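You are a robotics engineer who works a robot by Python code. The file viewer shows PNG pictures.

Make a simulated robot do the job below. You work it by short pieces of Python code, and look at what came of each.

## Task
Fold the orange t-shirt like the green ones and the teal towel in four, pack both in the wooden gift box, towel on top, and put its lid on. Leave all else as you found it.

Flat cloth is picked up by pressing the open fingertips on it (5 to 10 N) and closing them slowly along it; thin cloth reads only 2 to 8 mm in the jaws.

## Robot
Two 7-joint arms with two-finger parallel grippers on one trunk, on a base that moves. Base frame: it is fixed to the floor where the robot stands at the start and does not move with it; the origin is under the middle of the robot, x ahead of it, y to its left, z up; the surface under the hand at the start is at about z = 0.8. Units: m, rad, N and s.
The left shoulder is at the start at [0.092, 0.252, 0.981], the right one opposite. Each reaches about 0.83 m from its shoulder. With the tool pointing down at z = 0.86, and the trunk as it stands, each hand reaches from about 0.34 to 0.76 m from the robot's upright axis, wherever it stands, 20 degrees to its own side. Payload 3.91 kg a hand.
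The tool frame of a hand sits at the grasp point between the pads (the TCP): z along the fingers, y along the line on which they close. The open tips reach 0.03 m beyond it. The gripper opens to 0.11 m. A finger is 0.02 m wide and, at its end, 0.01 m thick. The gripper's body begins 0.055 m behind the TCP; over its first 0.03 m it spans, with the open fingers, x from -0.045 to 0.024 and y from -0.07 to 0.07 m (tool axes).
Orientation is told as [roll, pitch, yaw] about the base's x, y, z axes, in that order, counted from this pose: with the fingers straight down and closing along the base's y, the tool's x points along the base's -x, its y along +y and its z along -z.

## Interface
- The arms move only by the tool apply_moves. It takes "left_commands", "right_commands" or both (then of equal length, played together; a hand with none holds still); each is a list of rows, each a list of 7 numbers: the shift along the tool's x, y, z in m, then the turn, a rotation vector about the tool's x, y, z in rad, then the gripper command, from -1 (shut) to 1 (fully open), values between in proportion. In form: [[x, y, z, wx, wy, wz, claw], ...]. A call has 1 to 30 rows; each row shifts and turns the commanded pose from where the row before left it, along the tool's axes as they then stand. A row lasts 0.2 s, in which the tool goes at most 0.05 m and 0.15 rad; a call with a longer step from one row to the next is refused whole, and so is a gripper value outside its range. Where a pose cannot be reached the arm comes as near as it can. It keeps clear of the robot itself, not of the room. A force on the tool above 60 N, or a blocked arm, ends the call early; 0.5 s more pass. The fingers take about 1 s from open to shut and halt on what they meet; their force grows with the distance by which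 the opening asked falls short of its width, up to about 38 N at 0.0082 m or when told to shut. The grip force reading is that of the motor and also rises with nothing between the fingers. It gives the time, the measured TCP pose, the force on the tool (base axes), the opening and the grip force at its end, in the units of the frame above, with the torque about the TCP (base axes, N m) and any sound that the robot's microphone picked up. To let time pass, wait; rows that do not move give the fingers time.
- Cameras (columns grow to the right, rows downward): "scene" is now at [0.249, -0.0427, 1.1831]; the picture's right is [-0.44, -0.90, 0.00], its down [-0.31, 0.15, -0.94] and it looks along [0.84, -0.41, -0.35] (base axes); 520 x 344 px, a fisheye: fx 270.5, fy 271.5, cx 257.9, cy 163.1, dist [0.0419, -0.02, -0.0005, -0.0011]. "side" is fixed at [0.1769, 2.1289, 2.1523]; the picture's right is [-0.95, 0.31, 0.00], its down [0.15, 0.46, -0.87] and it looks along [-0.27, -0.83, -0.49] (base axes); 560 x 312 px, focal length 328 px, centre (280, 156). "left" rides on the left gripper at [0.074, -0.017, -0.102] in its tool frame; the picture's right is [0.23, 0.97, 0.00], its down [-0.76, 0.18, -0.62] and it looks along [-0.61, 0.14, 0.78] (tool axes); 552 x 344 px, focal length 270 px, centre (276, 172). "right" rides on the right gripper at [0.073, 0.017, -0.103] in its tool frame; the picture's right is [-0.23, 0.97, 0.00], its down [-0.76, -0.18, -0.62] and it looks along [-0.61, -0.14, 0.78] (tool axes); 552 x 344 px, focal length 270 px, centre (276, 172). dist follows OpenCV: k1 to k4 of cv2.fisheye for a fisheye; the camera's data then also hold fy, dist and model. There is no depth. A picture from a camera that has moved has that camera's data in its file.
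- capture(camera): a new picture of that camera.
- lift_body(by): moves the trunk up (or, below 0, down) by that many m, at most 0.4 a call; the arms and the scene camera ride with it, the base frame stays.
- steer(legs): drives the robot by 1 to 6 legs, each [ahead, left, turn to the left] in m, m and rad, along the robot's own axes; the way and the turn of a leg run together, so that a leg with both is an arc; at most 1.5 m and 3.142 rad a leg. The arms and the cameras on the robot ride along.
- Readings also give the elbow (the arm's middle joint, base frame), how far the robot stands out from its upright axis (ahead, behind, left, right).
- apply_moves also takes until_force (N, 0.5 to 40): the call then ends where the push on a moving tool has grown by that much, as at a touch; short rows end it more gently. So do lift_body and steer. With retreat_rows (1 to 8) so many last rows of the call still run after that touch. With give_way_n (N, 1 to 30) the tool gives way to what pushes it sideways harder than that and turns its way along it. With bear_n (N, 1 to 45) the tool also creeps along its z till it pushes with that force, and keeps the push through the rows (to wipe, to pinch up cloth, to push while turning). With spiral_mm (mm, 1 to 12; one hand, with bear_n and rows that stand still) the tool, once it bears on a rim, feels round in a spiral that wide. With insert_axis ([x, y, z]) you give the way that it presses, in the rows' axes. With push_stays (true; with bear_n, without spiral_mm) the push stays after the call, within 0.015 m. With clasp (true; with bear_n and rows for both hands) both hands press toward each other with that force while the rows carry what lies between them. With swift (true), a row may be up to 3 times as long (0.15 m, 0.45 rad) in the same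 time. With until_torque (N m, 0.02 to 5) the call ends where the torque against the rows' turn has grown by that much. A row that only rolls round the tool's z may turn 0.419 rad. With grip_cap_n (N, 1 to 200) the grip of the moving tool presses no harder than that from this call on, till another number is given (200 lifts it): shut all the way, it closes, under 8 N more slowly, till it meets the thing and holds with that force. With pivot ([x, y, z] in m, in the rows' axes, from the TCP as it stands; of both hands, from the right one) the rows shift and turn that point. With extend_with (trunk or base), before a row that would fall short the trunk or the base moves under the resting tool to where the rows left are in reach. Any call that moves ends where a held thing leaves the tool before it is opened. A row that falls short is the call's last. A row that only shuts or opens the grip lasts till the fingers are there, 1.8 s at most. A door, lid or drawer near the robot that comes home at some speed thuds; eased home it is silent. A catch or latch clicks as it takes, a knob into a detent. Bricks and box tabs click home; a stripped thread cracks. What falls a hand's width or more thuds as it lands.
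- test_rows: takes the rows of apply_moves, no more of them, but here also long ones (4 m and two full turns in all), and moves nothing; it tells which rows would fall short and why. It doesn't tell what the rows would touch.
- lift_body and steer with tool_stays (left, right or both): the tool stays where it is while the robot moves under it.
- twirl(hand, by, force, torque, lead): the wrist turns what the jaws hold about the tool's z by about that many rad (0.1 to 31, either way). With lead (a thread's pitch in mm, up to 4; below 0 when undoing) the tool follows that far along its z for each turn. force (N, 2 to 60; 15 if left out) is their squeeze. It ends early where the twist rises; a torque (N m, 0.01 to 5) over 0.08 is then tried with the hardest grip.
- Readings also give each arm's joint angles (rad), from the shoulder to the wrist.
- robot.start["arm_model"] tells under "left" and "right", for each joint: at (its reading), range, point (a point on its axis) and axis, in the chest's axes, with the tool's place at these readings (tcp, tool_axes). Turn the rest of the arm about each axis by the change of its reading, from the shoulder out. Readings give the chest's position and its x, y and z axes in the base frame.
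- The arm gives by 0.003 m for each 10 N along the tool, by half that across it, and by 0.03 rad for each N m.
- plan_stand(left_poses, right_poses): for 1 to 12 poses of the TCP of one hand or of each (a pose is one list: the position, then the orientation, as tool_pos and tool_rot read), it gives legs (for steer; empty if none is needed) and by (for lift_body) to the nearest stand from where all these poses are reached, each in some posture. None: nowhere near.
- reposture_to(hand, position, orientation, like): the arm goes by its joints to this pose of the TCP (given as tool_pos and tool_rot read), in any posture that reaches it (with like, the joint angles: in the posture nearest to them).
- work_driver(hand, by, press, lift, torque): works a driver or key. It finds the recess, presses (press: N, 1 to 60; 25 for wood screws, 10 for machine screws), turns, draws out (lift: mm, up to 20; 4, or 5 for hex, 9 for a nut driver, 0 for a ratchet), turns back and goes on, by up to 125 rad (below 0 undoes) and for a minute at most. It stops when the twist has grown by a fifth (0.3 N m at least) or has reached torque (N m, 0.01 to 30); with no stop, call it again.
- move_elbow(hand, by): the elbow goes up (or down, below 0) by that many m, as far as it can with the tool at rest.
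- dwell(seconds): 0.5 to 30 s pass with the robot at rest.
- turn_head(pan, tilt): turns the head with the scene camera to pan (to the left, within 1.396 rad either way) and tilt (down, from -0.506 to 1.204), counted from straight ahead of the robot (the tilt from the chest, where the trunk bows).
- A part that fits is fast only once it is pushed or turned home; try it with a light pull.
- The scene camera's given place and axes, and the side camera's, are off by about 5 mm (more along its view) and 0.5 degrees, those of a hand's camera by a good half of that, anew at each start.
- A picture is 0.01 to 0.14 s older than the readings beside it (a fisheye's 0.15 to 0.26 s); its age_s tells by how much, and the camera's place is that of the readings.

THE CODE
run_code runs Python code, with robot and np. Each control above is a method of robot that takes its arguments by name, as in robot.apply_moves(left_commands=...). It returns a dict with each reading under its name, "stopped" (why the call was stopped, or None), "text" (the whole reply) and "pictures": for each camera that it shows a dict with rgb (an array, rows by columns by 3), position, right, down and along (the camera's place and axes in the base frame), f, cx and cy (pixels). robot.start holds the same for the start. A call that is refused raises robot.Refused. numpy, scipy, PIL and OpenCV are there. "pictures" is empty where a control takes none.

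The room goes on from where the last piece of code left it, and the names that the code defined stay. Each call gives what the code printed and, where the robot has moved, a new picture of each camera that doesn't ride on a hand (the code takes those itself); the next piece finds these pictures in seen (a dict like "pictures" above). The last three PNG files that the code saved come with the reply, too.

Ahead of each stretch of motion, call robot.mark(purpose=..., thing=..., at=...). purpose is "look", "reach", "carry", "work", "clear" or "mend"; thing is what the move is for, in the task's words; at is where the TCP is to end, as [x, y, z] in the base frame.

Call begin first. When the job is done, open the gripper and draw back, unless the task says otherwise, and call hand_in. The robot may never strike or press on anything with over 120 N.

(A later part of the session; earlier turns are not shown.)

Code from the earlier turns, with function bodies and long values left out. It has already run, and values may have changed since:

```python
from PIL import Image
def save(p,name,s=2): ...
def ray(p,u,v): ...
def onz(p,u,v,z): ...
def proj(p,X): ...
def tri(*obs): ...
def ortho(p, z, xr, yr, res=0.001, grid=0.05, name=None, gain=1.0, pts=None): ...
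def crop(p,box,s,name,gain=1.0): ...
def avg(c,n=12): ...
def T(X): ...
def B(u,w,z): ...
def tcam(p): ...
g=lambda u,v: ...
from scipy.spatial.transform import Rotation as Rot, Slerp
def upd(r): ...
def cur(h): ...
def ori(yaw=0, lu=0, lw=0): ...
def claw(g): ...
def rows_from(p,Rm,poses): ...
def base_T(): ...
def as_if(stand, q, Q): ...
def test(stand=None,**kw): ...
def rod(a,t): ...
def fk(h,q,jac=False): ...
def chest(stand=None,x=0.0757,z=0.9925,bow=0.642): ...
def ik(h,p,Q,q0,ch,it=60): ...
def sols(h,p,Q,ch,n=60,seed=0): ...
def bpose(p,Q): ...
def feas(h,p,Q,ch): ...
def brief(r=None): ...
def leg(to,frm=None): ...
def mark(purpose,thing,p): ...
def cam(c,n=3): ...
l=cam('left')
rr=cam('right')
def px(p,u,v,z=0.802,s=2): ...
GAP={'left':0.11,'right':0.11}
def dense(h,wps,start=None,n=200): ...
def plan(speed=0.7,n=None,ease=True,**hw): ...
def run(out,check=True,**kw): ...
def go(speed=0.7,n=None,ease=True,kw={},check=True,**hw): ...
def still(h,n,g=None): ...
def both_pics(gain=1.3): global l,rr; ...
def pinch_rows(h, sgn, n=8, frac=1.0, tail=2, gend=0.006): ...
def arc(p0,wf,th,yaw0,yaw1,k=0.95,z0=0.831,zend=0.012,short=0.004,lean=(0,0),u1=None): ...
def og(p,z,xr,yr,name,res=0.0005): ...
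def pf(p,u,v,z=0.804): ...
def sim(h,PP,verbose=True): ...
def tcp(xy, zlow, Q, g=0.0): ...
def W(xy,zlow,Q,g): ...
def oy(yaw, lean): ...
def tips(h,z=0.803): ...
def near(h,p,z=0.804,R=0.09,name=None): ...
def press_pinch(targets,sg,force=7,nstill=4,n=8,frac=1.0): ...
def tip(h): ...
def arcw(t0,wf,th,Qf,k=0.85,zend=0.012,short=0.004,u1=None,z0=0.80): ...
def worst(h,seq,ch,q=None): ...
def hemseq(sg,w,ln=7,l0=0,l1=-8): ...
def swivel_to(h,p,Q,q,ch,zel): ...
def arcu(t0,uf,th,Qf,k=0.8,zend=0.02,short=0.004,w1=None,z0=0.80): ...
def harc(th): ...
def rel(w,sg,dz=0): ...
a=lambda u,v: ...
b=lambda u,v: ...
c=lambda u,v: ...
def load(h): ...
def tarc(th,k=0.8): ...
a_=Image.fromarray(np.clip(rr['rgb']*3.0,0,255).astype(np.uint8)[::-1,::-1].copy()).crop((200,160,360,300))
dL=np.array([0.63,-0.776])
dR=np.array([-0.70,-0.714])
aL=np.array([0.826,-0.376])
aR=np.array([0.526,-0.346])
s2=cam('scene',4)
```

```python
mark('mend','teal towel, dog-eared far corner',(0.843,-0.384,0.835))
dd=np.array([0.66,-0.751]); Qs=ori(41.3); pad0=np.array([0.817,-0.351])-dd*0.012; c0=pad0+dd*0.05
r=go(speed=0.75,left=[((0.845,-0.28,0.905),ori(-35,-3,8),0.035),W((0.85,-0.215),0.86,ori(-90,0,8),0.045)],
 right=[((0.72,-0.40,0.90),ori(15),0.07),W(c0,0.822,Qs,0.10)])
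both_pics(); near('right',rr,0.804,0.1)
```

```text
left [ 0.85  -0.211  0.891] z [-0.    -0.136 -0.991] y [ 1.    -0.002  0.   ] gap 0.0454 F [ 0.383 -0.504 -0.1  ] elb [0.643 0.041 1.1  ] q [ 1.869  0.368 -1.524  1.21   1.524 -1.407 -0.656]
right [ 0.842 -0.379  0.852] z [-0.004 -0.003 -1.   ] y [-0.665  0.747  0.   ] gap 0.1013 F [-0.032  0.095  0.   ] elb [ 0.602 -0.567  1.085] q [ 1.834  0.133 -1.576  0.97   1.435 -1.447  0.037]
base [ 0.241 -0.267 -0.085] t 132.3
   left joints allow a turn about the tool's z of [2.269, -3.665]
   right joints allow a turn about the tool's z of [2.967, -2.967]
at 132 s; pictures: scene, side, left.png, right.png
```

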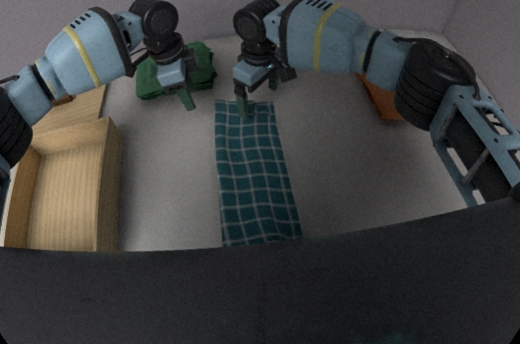

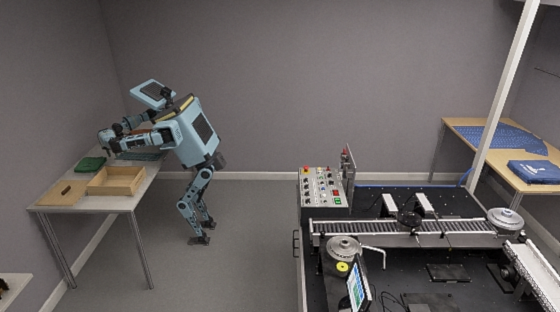

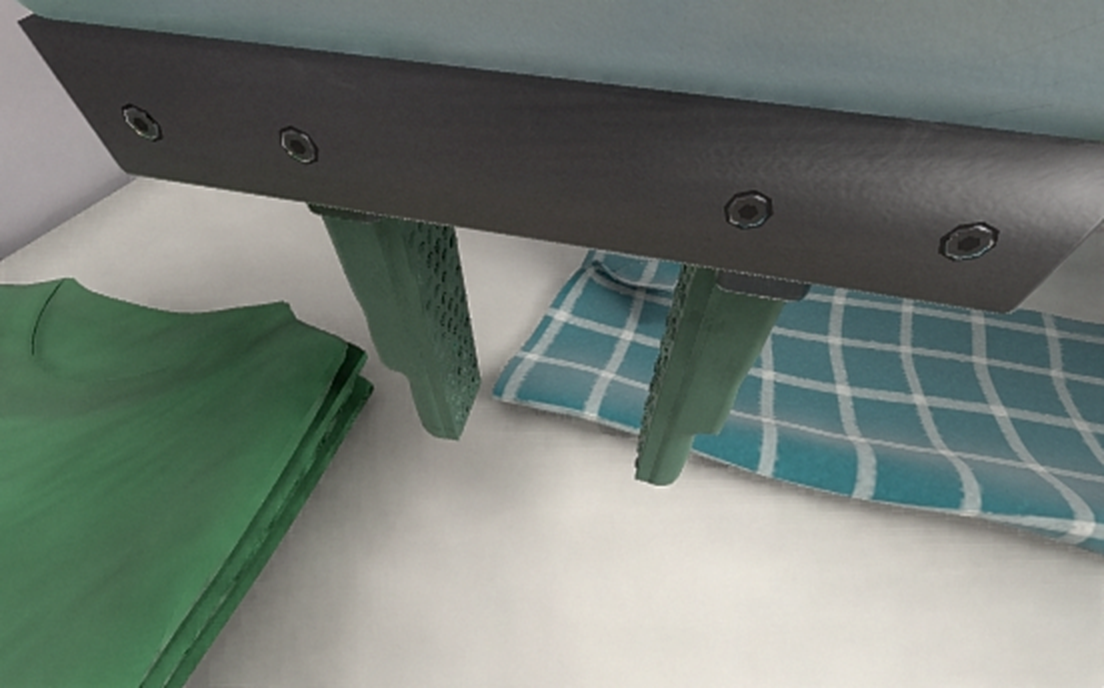

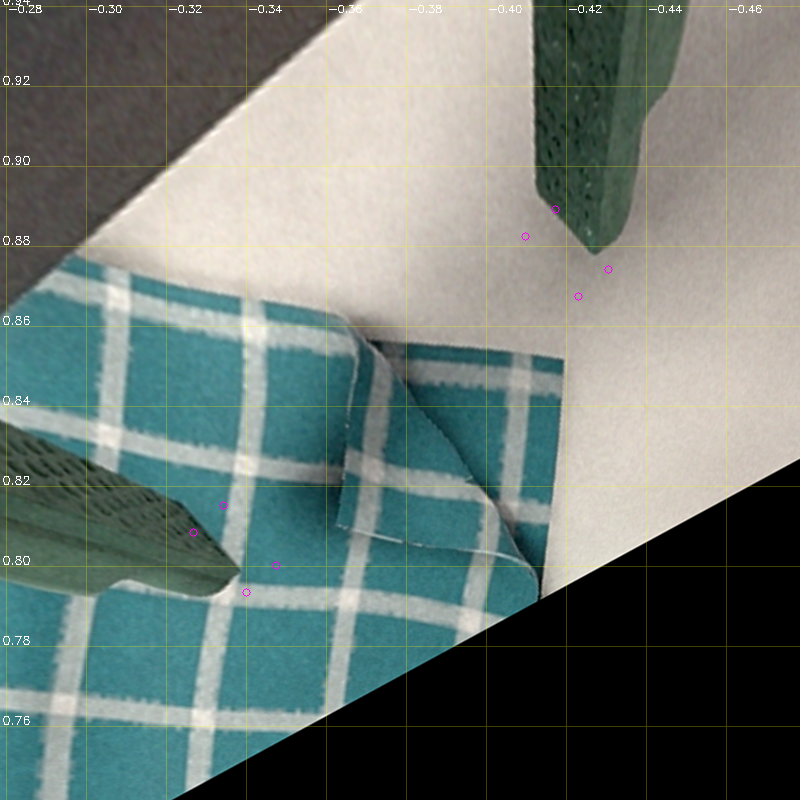

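```python
c0=np.array([0.842-0.005,-0.379-0.008])
r=go(n=3,right=[(np.array([*c0,0.8365]),Qs,0.10)])
r=upd(robot.apply_moves(right_commands=[[0,0,0.001,0,0,0,claw(0.10)]]*10,until_force=1.2)); brief(r); print(load('right'))
```

```text
left [ 0.851 -0.211  0.891] z [-0.    -0.136 -0.991] y [ 1.    -0.002  0.   ] gap 0.0454 F [ 0.191 -0.252 -0.1  ] elb [0.643 0.042 1.1  ] q [ 1.869  0.368 -1.522  1.21   1.524 -1.407 -0.656]
right [ 0.838 -0.388  0.837] z [ 0.006  0.001 -1.   ] y [-0.657  0.754 -0.003] gap 0.1013 F [-0.032  0.095  0.   ] elb [ 0.6   -0.578  1.081] q [ 1.824  0.166 -1.613  1.011  1.44  -1.401  0.058]
base [ 0.241 -0.267 -0.085] t 133.4
   right joints allow a turn about the tool's z of [2.967, -2.967]
left [ 0.851 -0.211  0.891] z [-0.    -0.136 -0.991] y [ 1.    -0.002  0.   ] gap 0.0454 F [ 0.256 -0.441 -0.1  ] elb [0.643 0.041 1.1  ] q [ 1.869  0.368 -1.524  1.21   1.524 -1.407 -0.656]
right [ 0.838 -0.388  0.827] z [ 0.004 -0.    -1.   ] y [-0.659  0.752 -0.003] gap 0.1013 F [0.03  0.222 0.5  ] elb [ 0.599 -0.576  1.076] q [ 1.808  0.159 -1.614  0.993  1.431 -1.389  0.051]
base [ 0.241 -0.267 -0.085] t 135.6
   right joints allow a turn about the tool's z of [2.967, -2.967]
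(array([-0.17 ,  0.145, -0.5  ]), array([-0.008,  0.019,  0.01 ]), array([-0.003,  0.024,  0.01 ]))
at 136 s; pictures: scene, side
```

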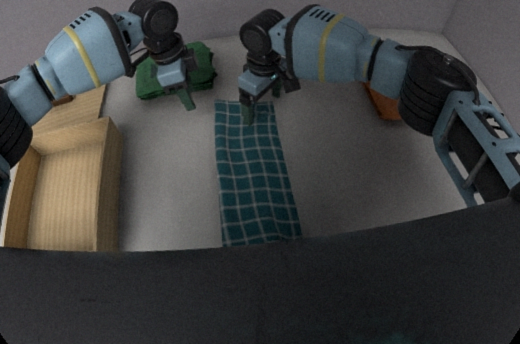

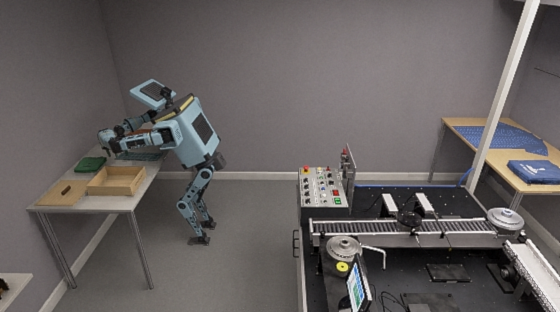

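```python
rows=[[0,0,-0.001,0,0,0,claw(0.10)]]+[[0,-0.0047,-0.0001,0,0,0,claw(0.10-0.007*i)] for i in range(1,11)]+[[0,-0.006,-0.002,0,0,0,claw(0.03)],[0,0.004,-0.02,0,0,0,claw(0.035)],[0,0.025,-0.025,0,0,0,claw(0.045)]]
r=run({'right_commands':rows})
both_pics(); near('right',rr,0.802,0.1)
```

```text
left [ 0.85  -0.211  0.891] z [-0.002 -0.136 -0.991] y [ 1.    -0.002 -0.002] gap 0.0454 F [-0.189 -0.064  0.1  ] elb [0.643 0.042 1.1  ] q [ 1.871  0.368 -1.522  1.211  1.525 -1.408 -0.656]
right [ 0.853 -0.405  0.877] z [ 0.003  0.003 -1.   ] y [-0.657  0.754  0.   ] gap 0.0448 F [-0.032  0.095  0.   ] elb [ 0.603 -0.584  1.101] q [ 1.885  0.183 -1.583  0.979  1.48  -1.461  0.   ]
base [ 0.241 -0.267 -0.085] t 138.9
   right joints allow a turn about the tool's z of [2.967, -2.967]
at 139 s; pictures: scene, side, left.png, right.png
```

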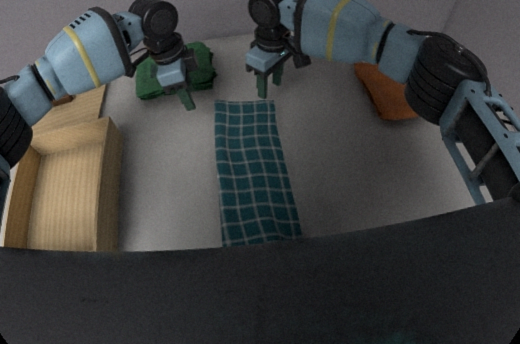

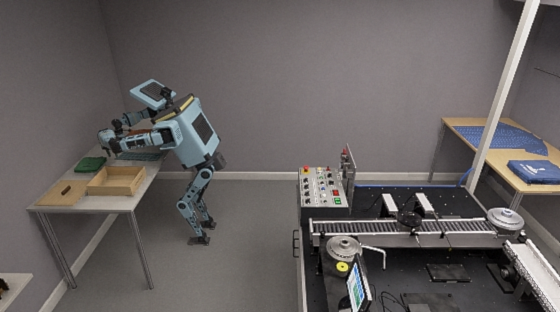

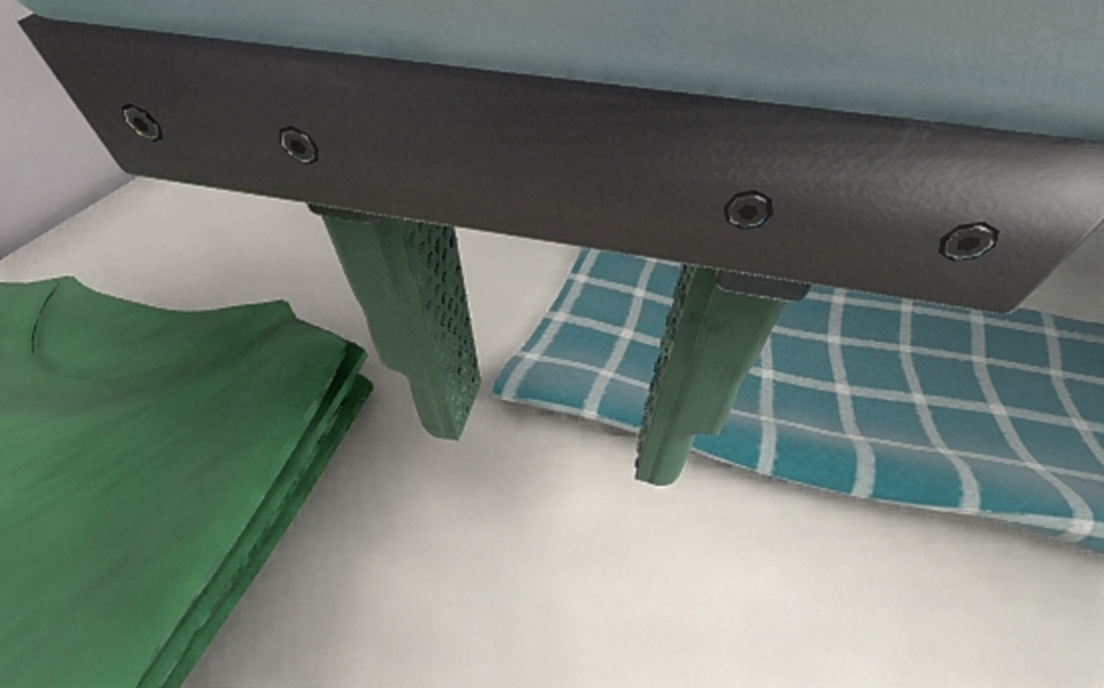

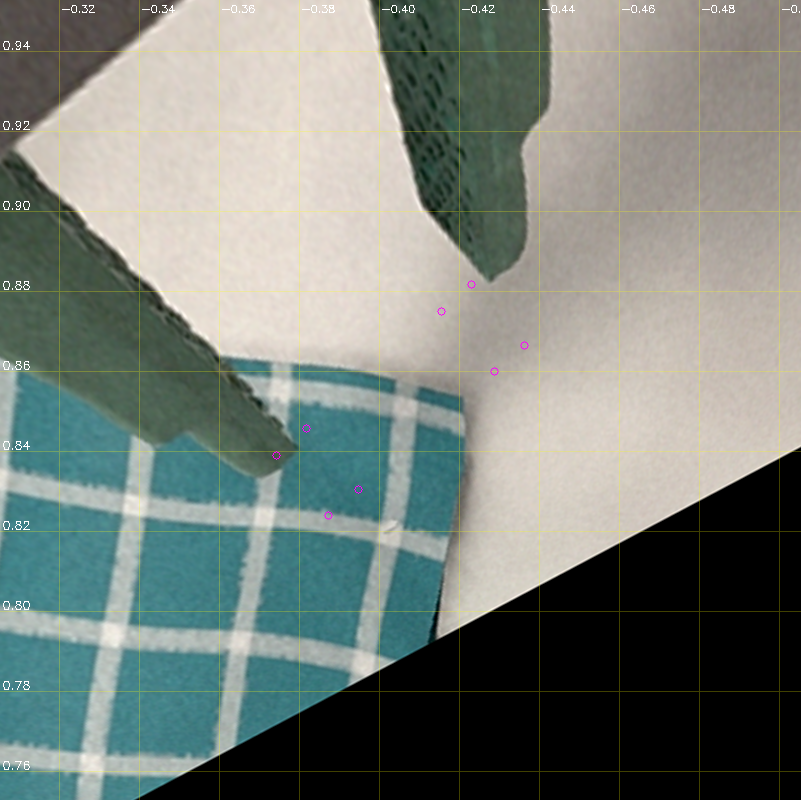

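```python
Q2L=ori(-98,0,8); Q2R=ori(82,0,-8); fL=np.array([0.853,-0.275]); fR=np.array([0.831,-0.391])
mark('reach','teal towel, far end',(*fR,0.84))
tl=[W(fL,0.83,Q2L,0.045),W(fL,0.80,Q2L,0.045),W((0.70,-0.272),0.92,Q2L,0),W((0.572,-0.27),0.81,Q2L,0),W((0.49,-0.26),0.805,ori(-98,15,8),0)]
tr=[W(fR,0.83,Q2R,0.045),W(fR,0.80,Q2R,0.045),W((0.69,-0.385),0.92,Q2R,0),W((0.56,-0.38),0.81,Q2R,0),W((0.478,-0.37),0.805,ori(82,15,-8),0)]
t=test(left=tl,right=tr)['text']; print(t)
r=go(speed=0.6,left=[W(fL+[0,0.01],0.84,Q2L,0.045),W(fL,0.815,Q2L,0.045)],right=[W(fR+[0.005,-0.005],0.835,ori(72,0,-6),0.045),W(fR,0.812,Q2R,0.045)])
both_pics(); near('left',l,0.803); near('right',rr,0.80)
```

```text
every row is in reach
left [ 0.853 -0.271  0.847] z [ 0.001 -0.139 -0.99 ] y [ 0.99  -0.138  0.021] gap 0.0454 F [ 0.318 -0.314  0.   ] elb [ 0.645 -0.02   1.079] q [ 1.812  0.182 -1.553  1.011  1.492 -1.333 -0.805]
right [ 0.831 -0.395  0.843] z [ 0.007  0.14  -0.99 ] y [-0.991  0.136  0.012] gap 0.0448 F [ 0.191 -0.252 -0.1  ] elb [ 0.592 -0.612  1.077] q [ 1.806  0.271 -1.566  1.112  1.506 -1.332 -0.681]
base [ 0.241 -0.267 -0.085] t 141.6
   left joints allow a turn about the tool's z of [2.094, -3.84]
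   right joints allow a turn about the tool's z of [3.665, -2.269]
at 142 s; pictures: scene, side, left.png, right.png
```

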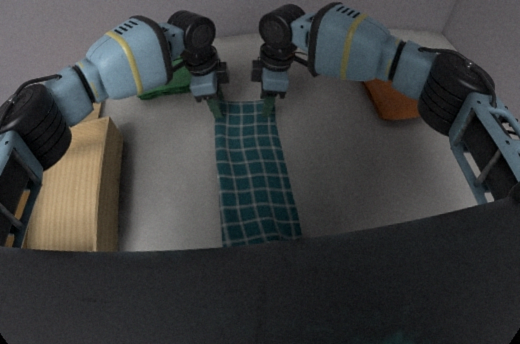

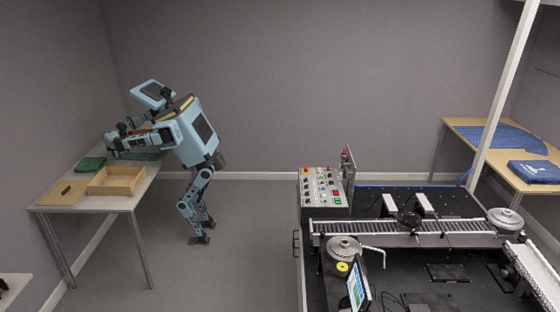

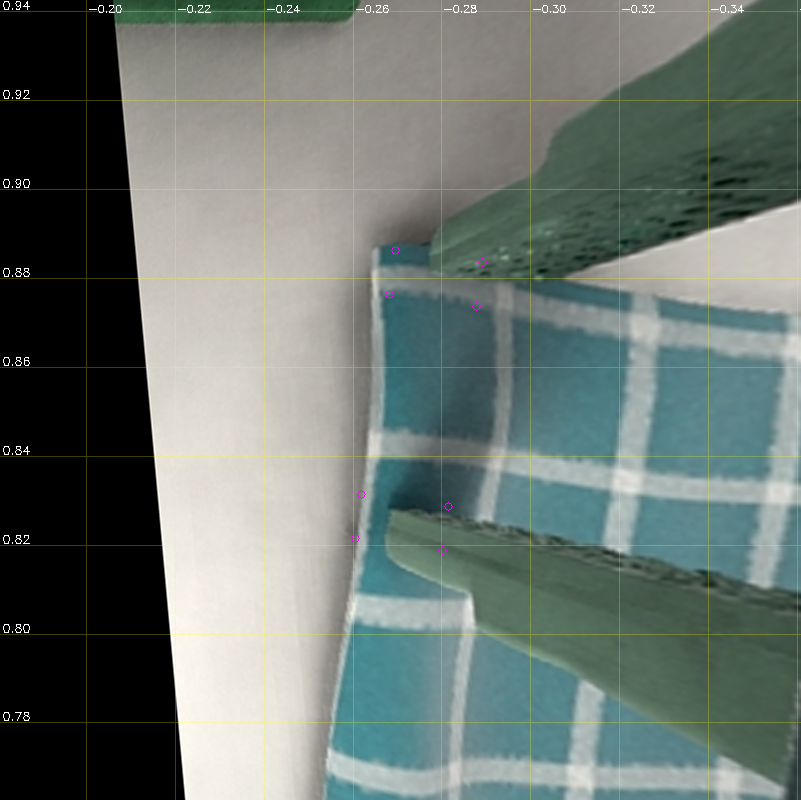

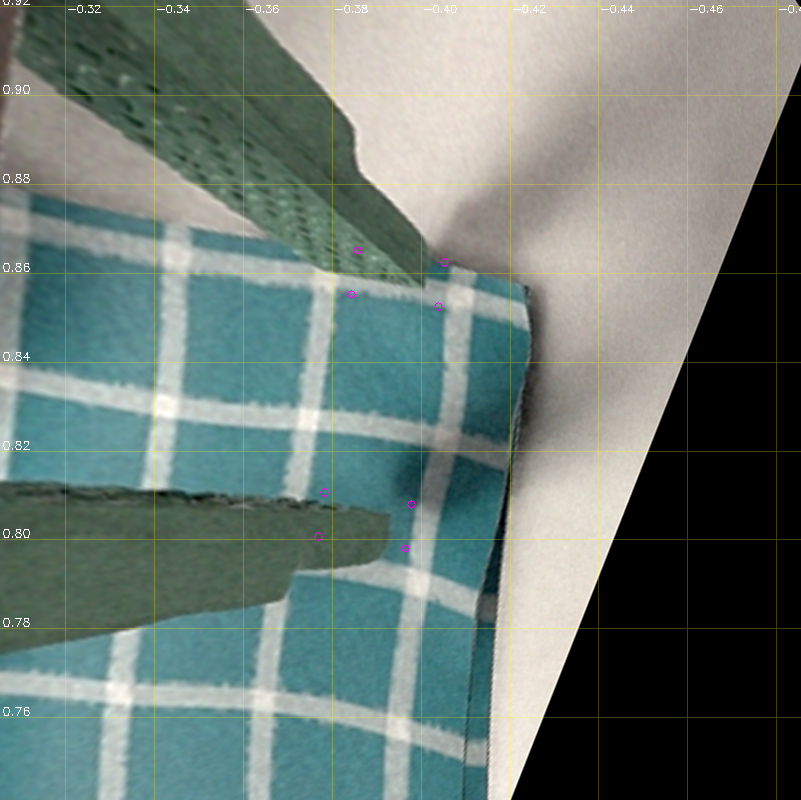

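```python
def press_pinch2(targets,sg,force=8,n=9,frac=0.9,gend=0.005,want=0.12,nstill=5,tilt=True):
    Z={h:load(h) for h in targets}
    cmds={}
    for h,(p,Q) in targets.items():
        p0,Q0=cur(h); p=np.array(p)
        cmds[h+'_commands']=rows_from(p0,Q0,[((p0+p)/2,Q,GAP[h]),(p,Q,GAP[h])])+still(h,nstill)
    upd(robot.apply_moves(**cmds,bear_n=force))
    for _ in range(2):
        F={h:-(load(h)[0][2]-Z[h][0][2]) for h in targets}
        if min(F.values())>0.7*force: break
        upd(robot.apply_moves(**{h+'_commands':still(h,3) for h in targets},bear_n=force))
    rows={}
    for h in targets:
        F,M,Mt=load(h); Fz=F[2]-Z[h][0][2]; y=(Mt[0]-Z[h][2][0])/Fz; b=y*sg[h]/(GAP[h]/2+0.003)   # +1: all on the still (inner) finger
        d=float(np.clip((want-b)*0.009,-0.012,0.012))*sg[h] if tilt else 0.0
        print(h,'Fz',round(Fz,1),'balance',round(b,2),'tilt',round(d,4),cur(h)[0])
        if -Fz<0.5*force: print('no touch'); return
        rows[h+'_commands']=[[0,0,0,d,0,0,claw(GAP[h])]]+pinch_rows(h,sg[h],n,frac,gend=gend)
    r=upd(robot.apply_moves(**rows,bear_n=force))
    for h in targets: GAP[h]=0
    brief(r); return r
Q2L=oy(-98,8); Q2R=oy(82,8); print(Q2L[:,2],Q2L[:,1],Q2R[:,2],Q2R[:,1])
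mark('work','teal towel, far end',(*fR,0.83))
fL=np.array([0.851,-0.282]); fR=np.array([0.829,-0.395])
r=press_pinch2({'left':(tcp(fL,0.809,Q2L),Q2L),'right':(tcp(fR,0.805,Q2R),Q2R)},{'left':-1,'right':1})
both_pics()
```

```text
[-0.019 -0.138 -0.99 ] [ 0.99  -0.139  0.   ] [ 0.019  0.138 -0.99 ] [-0.99   0.139  0.   ]
left Fz -9.3 balance -0.21 tilt -0.003 [ 0.852 -0.28   0.831]
right Fz -7.8 balance 0.09 tilt 0.0002 [ 0.829 -0.397  0.828]
left [ 0.834 -0.278  0.831] z [-0.011 -0.138 -0.99 ] y [ 0.99  -0.139  0.009] gap 0.0054 F [ 0.038 -1.043  7.4  ] elb [ 0.643 -0.017  1.067] q [ 1.775  0.188 -1.552  1.07   1.463 -1.325 -0.756]
right [ 0.811 -0.394  0.828] z [ 0.02   0.138 -0.99 ] y [-0.99   0.142  0.   ] gap 0.0024 F [0.469 0.794 8.4  ] elb [ 0.585 -0.627  1.068] q [ 1.773  0.318 -1.571  1.23   1.454 -1.304 -0.599]
base [ 0.241 -0.267 -0.085] t 150.5
   left_mean force [-0.36, -1.01, 8.33]
   right_mean force [0.72, 0.72, 8.27]
   left joints allow a turn about the tool's z of [2.094, -3.84]
   right joints allow a turn about the tool's z of [3.665, -2.269]
at 151 s; pictures: scene, side, left.png, right.png
```

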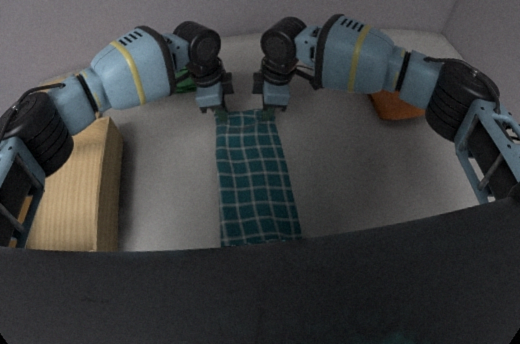

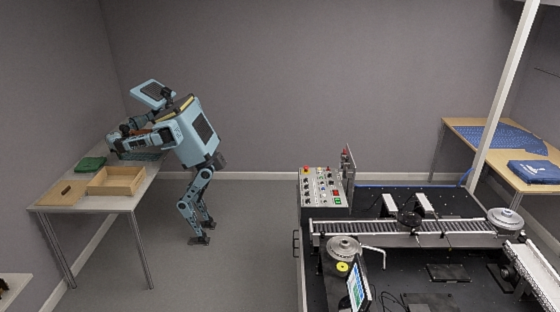

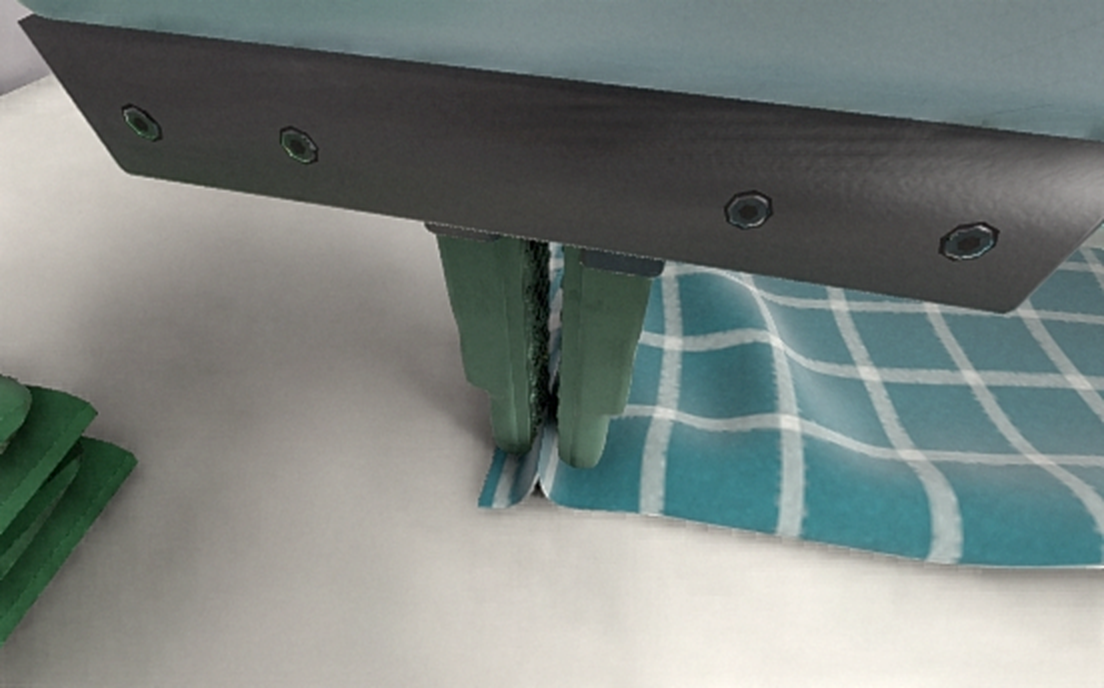

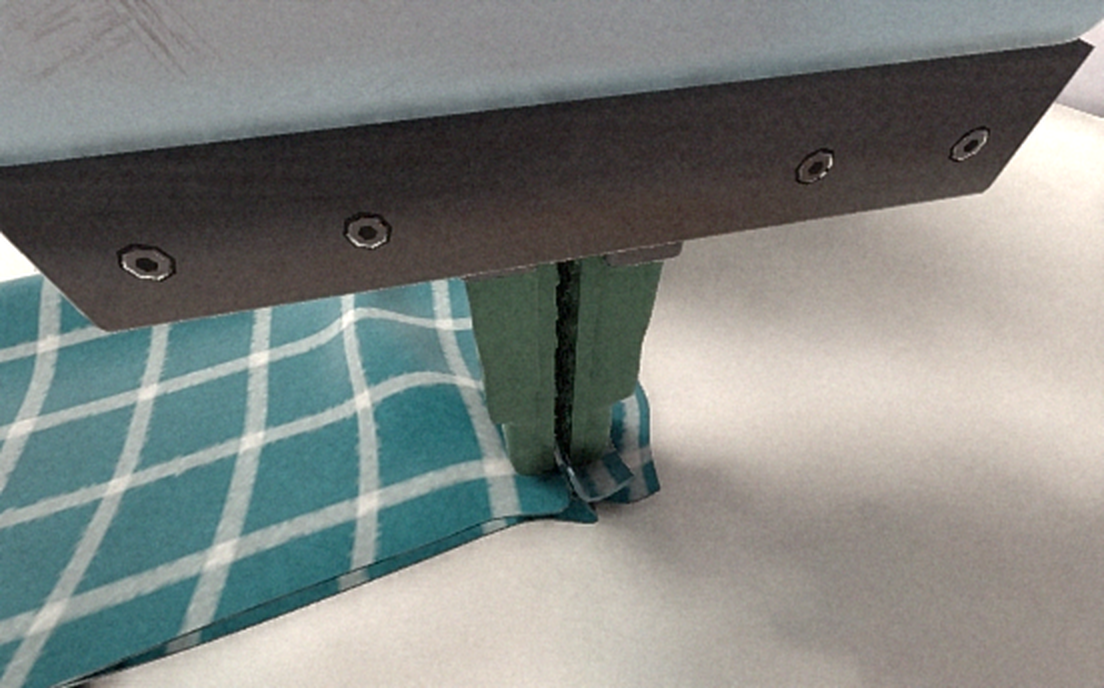

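```python
mark('mend','teal towel, far right corner',(*fR,0.83))
rows=[[0,-0.0023,0,0,0,0,claw(0.005*i+0.003)] for i in range(1,9)]+[[0,-0.001,0,0,0,0,claw(0.046)]]*2
r=upd(robot.apply_moves(right_commands=rows,bear_n=6)); GAP['right']=0.046
Q3R=oy(82,1); fR2=fR+Q3R[:2,1]*0.007+[0,-0.001]
r=go(n=3,ease=False,right=[W(fR,0.805,oy(82,6),0.046),W(fR2,0.808,Q3R,0.06)])
r=upd(robot.apply_moves(right_commands=still('right',1)))
both_pics(); near('right',rr,0.80,name='g.png')
```

```text
left [ 0.834 -0.278  0.831] z [-0.013 -0.138 -0.99 ] y [ 0.99  -0.14   0.007] gap 0.0054 F [-0.721 -0.985  7.8  ] elb [ 0.643 -0.017  1.067] q [ 1.775  0.19  -1.552  1.07   1.463 -1.326 -0.756]
right [ 0.823 -0.396  0.835] z [ 0.     0.017 -1.   ] y [-0.99   0.139  0.002] gap 0.0602 F [-0.032  0.095 -0.1  ] elb [ 0.595 -0.599  1.078] q [ 1.812  0.232 -1.599  1.115  1.431 -1.401 -0.616]
base [ 0.241 -0.267 -0.085] t 154.1
   right joints allow a turn about the tool's z of [3.665, -2.269]
at 155 s; pictures: scene, side, left.png, right.png, g.png
```

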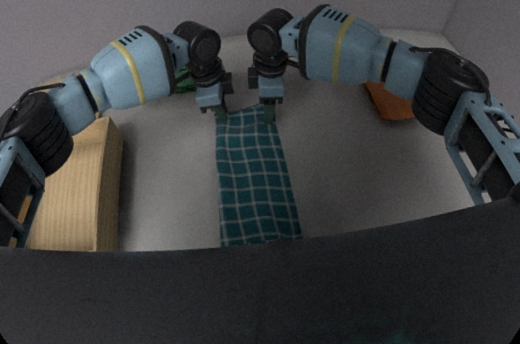

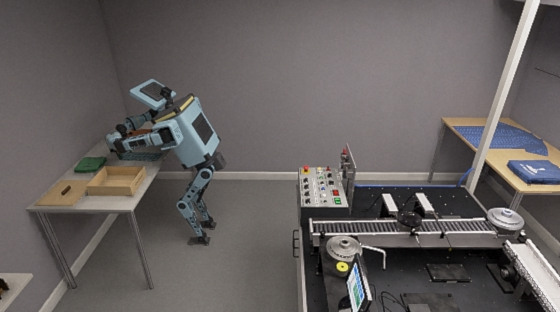

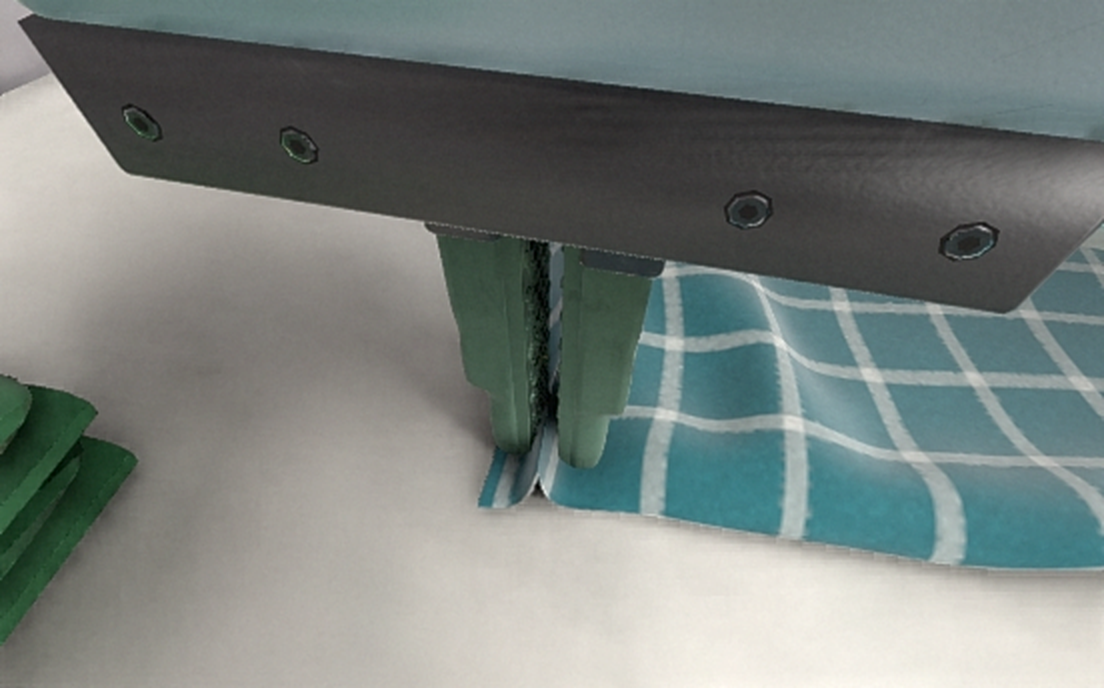

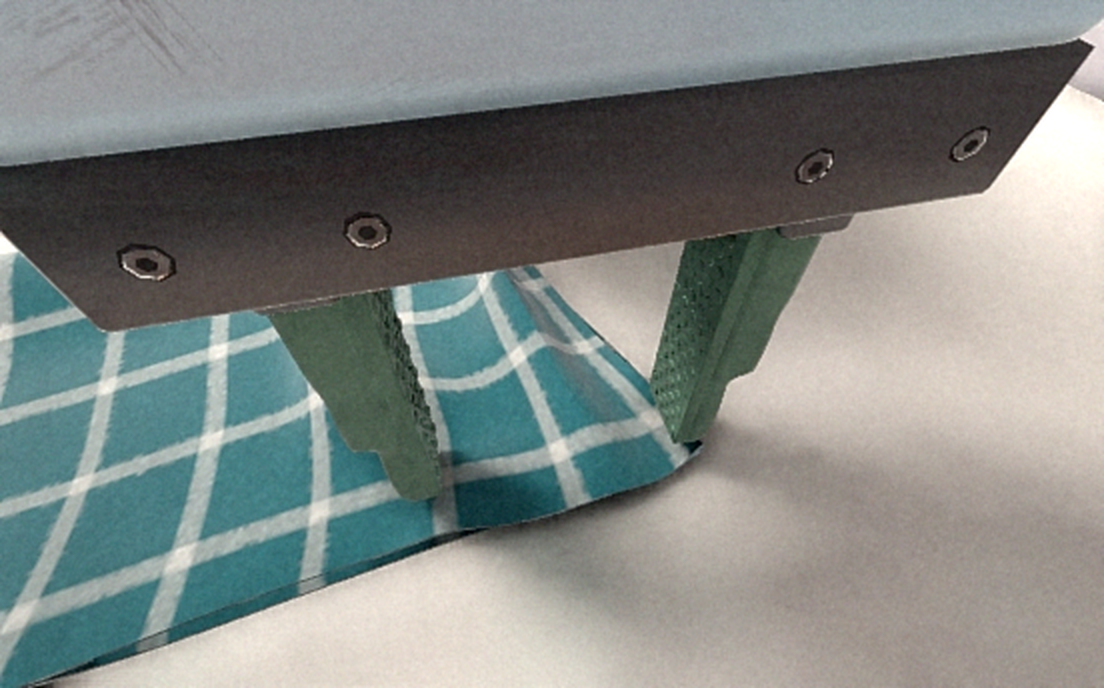

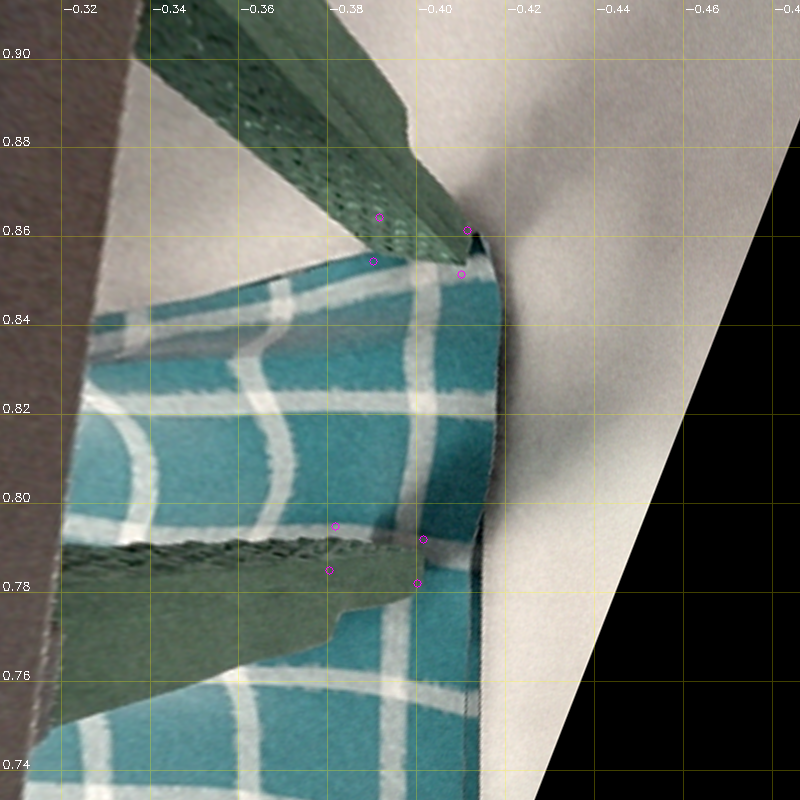

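```python
fR2=tip('right')[:2]+[-0.006,0.004]
r=press_pinch2({'right':(tcp(fR2,0.803,Q3R),Q3R)},{'right':1},force=10,n=12,frac=0.9,want=0.05,nstill=4)
both_pics()
```

```text
right Fz -9.4 balance 0.4 tilt -0.0031 [ 0.818 -0.392  0.827]
left [ 0.834 -0.278  0.831] z [-0.013 -0.138 -0.99 ] y [ 0.99  -0.142  0.007] gap 0.0054 F [-0.216 -0.918  7.3  ] elb [ 0.643 -0.017  1.067] q [ 1.775  0.188 -1.552  1.07   1.463 -1.325 -0.756]
right [ 0.794 -0.389  0.827] z [ 0.009  0.026 -1.   ] y [-0.99   0.141 -0.005] gap 0.0051 F [2.369 0.489 9.7  ] elb [ 0.588 -0.618  1.07 ] q [ 1.785  0.29  -1.6    1.281  1.391 -1.389 -0.504]
base [ 0.241 -0.267 -0.085] t 163.9
   left_mean force [-0.39, -0.86, 7.51]
   right_mean force [2.28, -0.22, 9.76]
   right joints allow a turn about the tool's z of [3.491, -2.443]
at 164 s; pictures: scene, side, left.png, right.png
```

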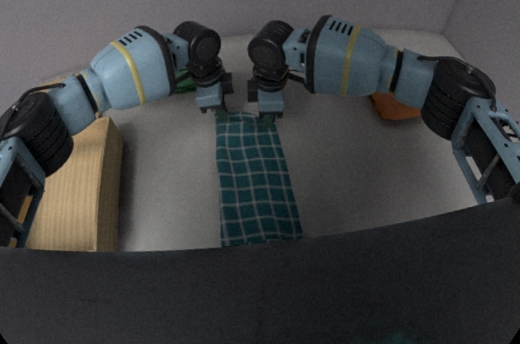

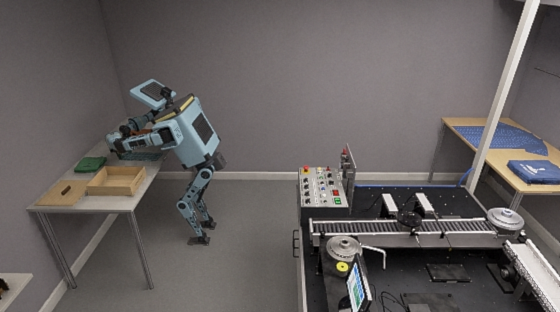

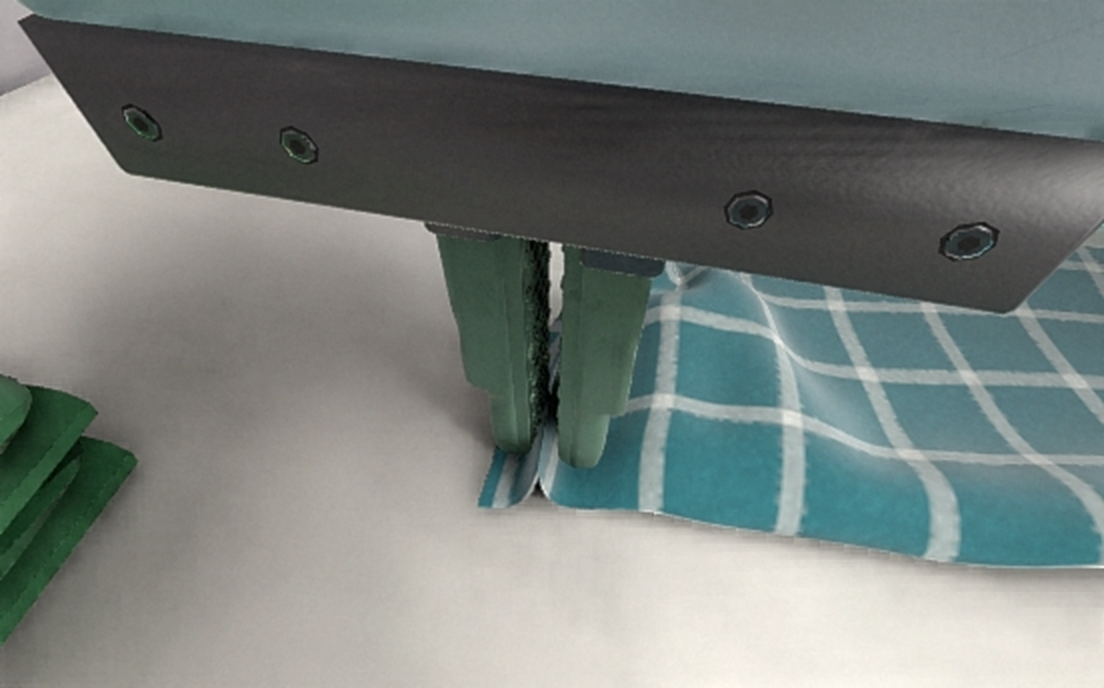

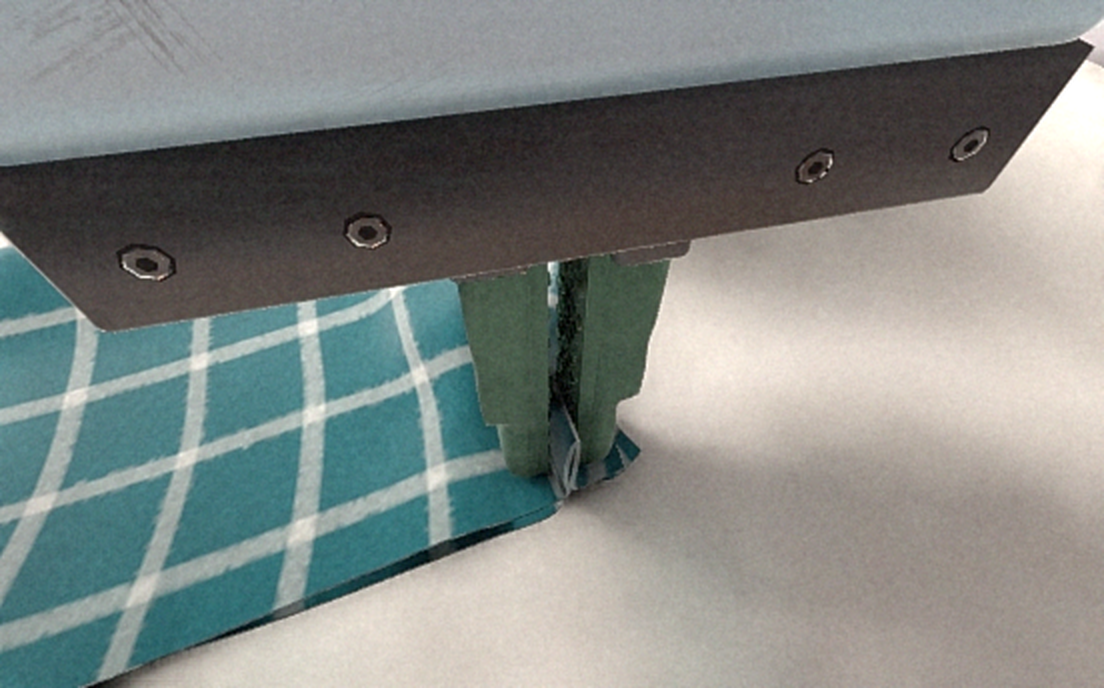

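```python
mark('work','teal towel, second fold',(0.574,-0.375,0.842))
tL0=tip('left').copy(); tR0=tip('right').copy()
def t2(th,k=0.72): return (arcu(tL0,0.703,th,lambda f:oy(-98,8),k=k,zend=0.013,short=0,w1=-0.269,z0=0.80),arcu(tR0,0.684,th,lambda f:oy(82,1+6*min(1,2*f)),k=k*1.08,zend=0.014,short=0,w1=-0.375,z0=0.797))
aL,aR=t2([22,48,75,100,125,145])
r=go(speed=0.6,left=aL,right=aR)
both_pics()
og(l,0.803,(0.45,0.75),(-0.45,-0.2),'scene.png',0.0004)
```

```text
left [ 0.597 -0.267  0.894] z [-0.021 -0.136 -0.99 ] y [ 0.99  -0.14  -0.002] gap 0.0051 F [ 0.387 -1.136  0.4  ] elb [0.634 0.066 1.082] q [ 1.813  0.44  -1.578  2.131  1.356 -1.452  0.063]
right [ 0.593 -0.381  0.886] z [ 0.008  0.117 -0.993] y [-0.99   0.142  0.009] gap 0.0038 F [-0.195  0.884 -0.1  ] elb [ 0.548 -0.708  1.08 ] q [ 1.791  0.588 -1.573  2.197  1.335 -1.461  0.098]
base [ 0.241 -0.267 -0.085] t 166.9
   left joints allow a turn about the tool's z of [2.967, -3.142]
   right joints allow a turn about the tool's z of [3.142, -3.142]
at 167 s; pictures: scene, side, left.png, right.png, scene.png
```

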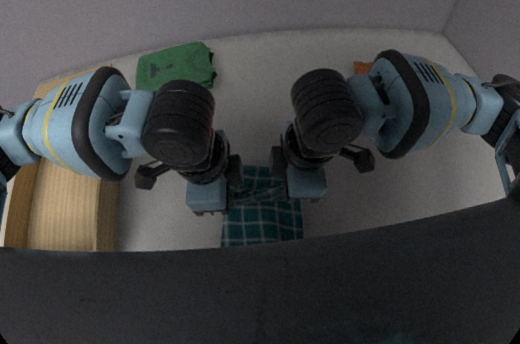

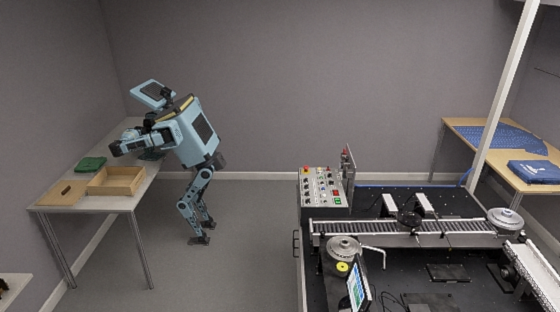

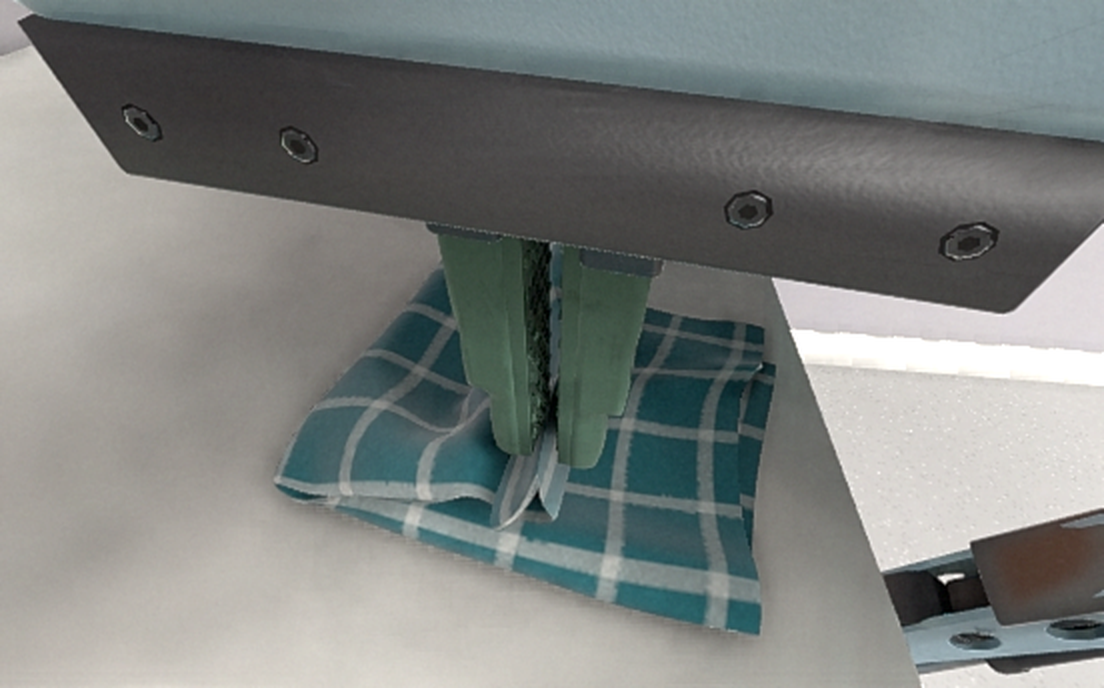

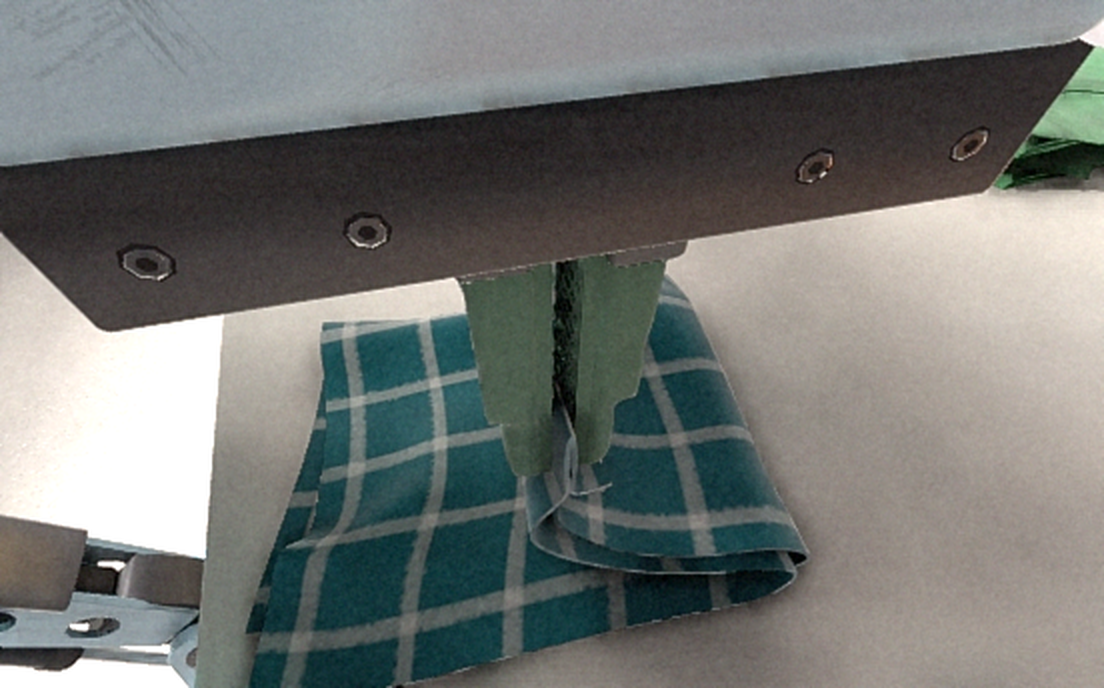

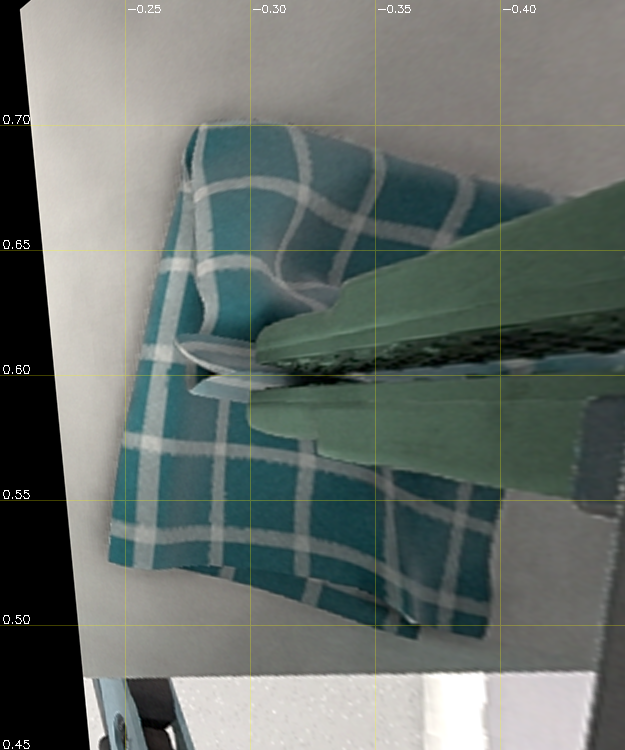

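```python
eL=np.array([0.576,-0.273]); eR=np.array([0.567,-0.378]); dn=np.array([-0.985,0.17])
def lean2(yaw,ln,tr): return Rot.from_rotvec(np.radians(tr)*np.array([0.17,0.985,0])).as_matrix()@oy(yaw,ln)
r=go(speed=0.4,left=[W(eL+[0.005,0],0.835,oy(-99,7),0),W(eL,0.8115,oy(-100,6),0)],right=[W(eR+[0.006,0],0.832,oy(81,6),0),W(eR,0.810,oy(80,6),0)])
both_pics()
```

```text
left [ 0.576 -0.271  0.843] z [-0.022 -0.106 -0.994] y [ 0.986 -0.169 -0.004] gap 0.0051 F [ 0.226 -0.663  1.4  ] elb [0.631 0.053 1.057] q [ 1.742  0.4   -1.682  2.121  1.232 -1.414  0.086]
right [ 0.566 -0.381  0.841] z [ 0.019  0.103 -0.994] y [-0.986  0.165 -0.002] gap 0.0038 F [0.22  0.286 0.6  ] elb [ 0.54  -0.708  1.052] q [ 1.695  0.588 -1.655  2.241  1.175 -1.433  0.185]
base [ 0.241 -0.267 -0.085] t 168.4
   left joints allow a turn about the tool's z of [3.142, -3.142]
   right joints allow a turn about the tool's z of [3.142, -3.316]
at 168 s; pictures: scene, side, left.png, right.png
```

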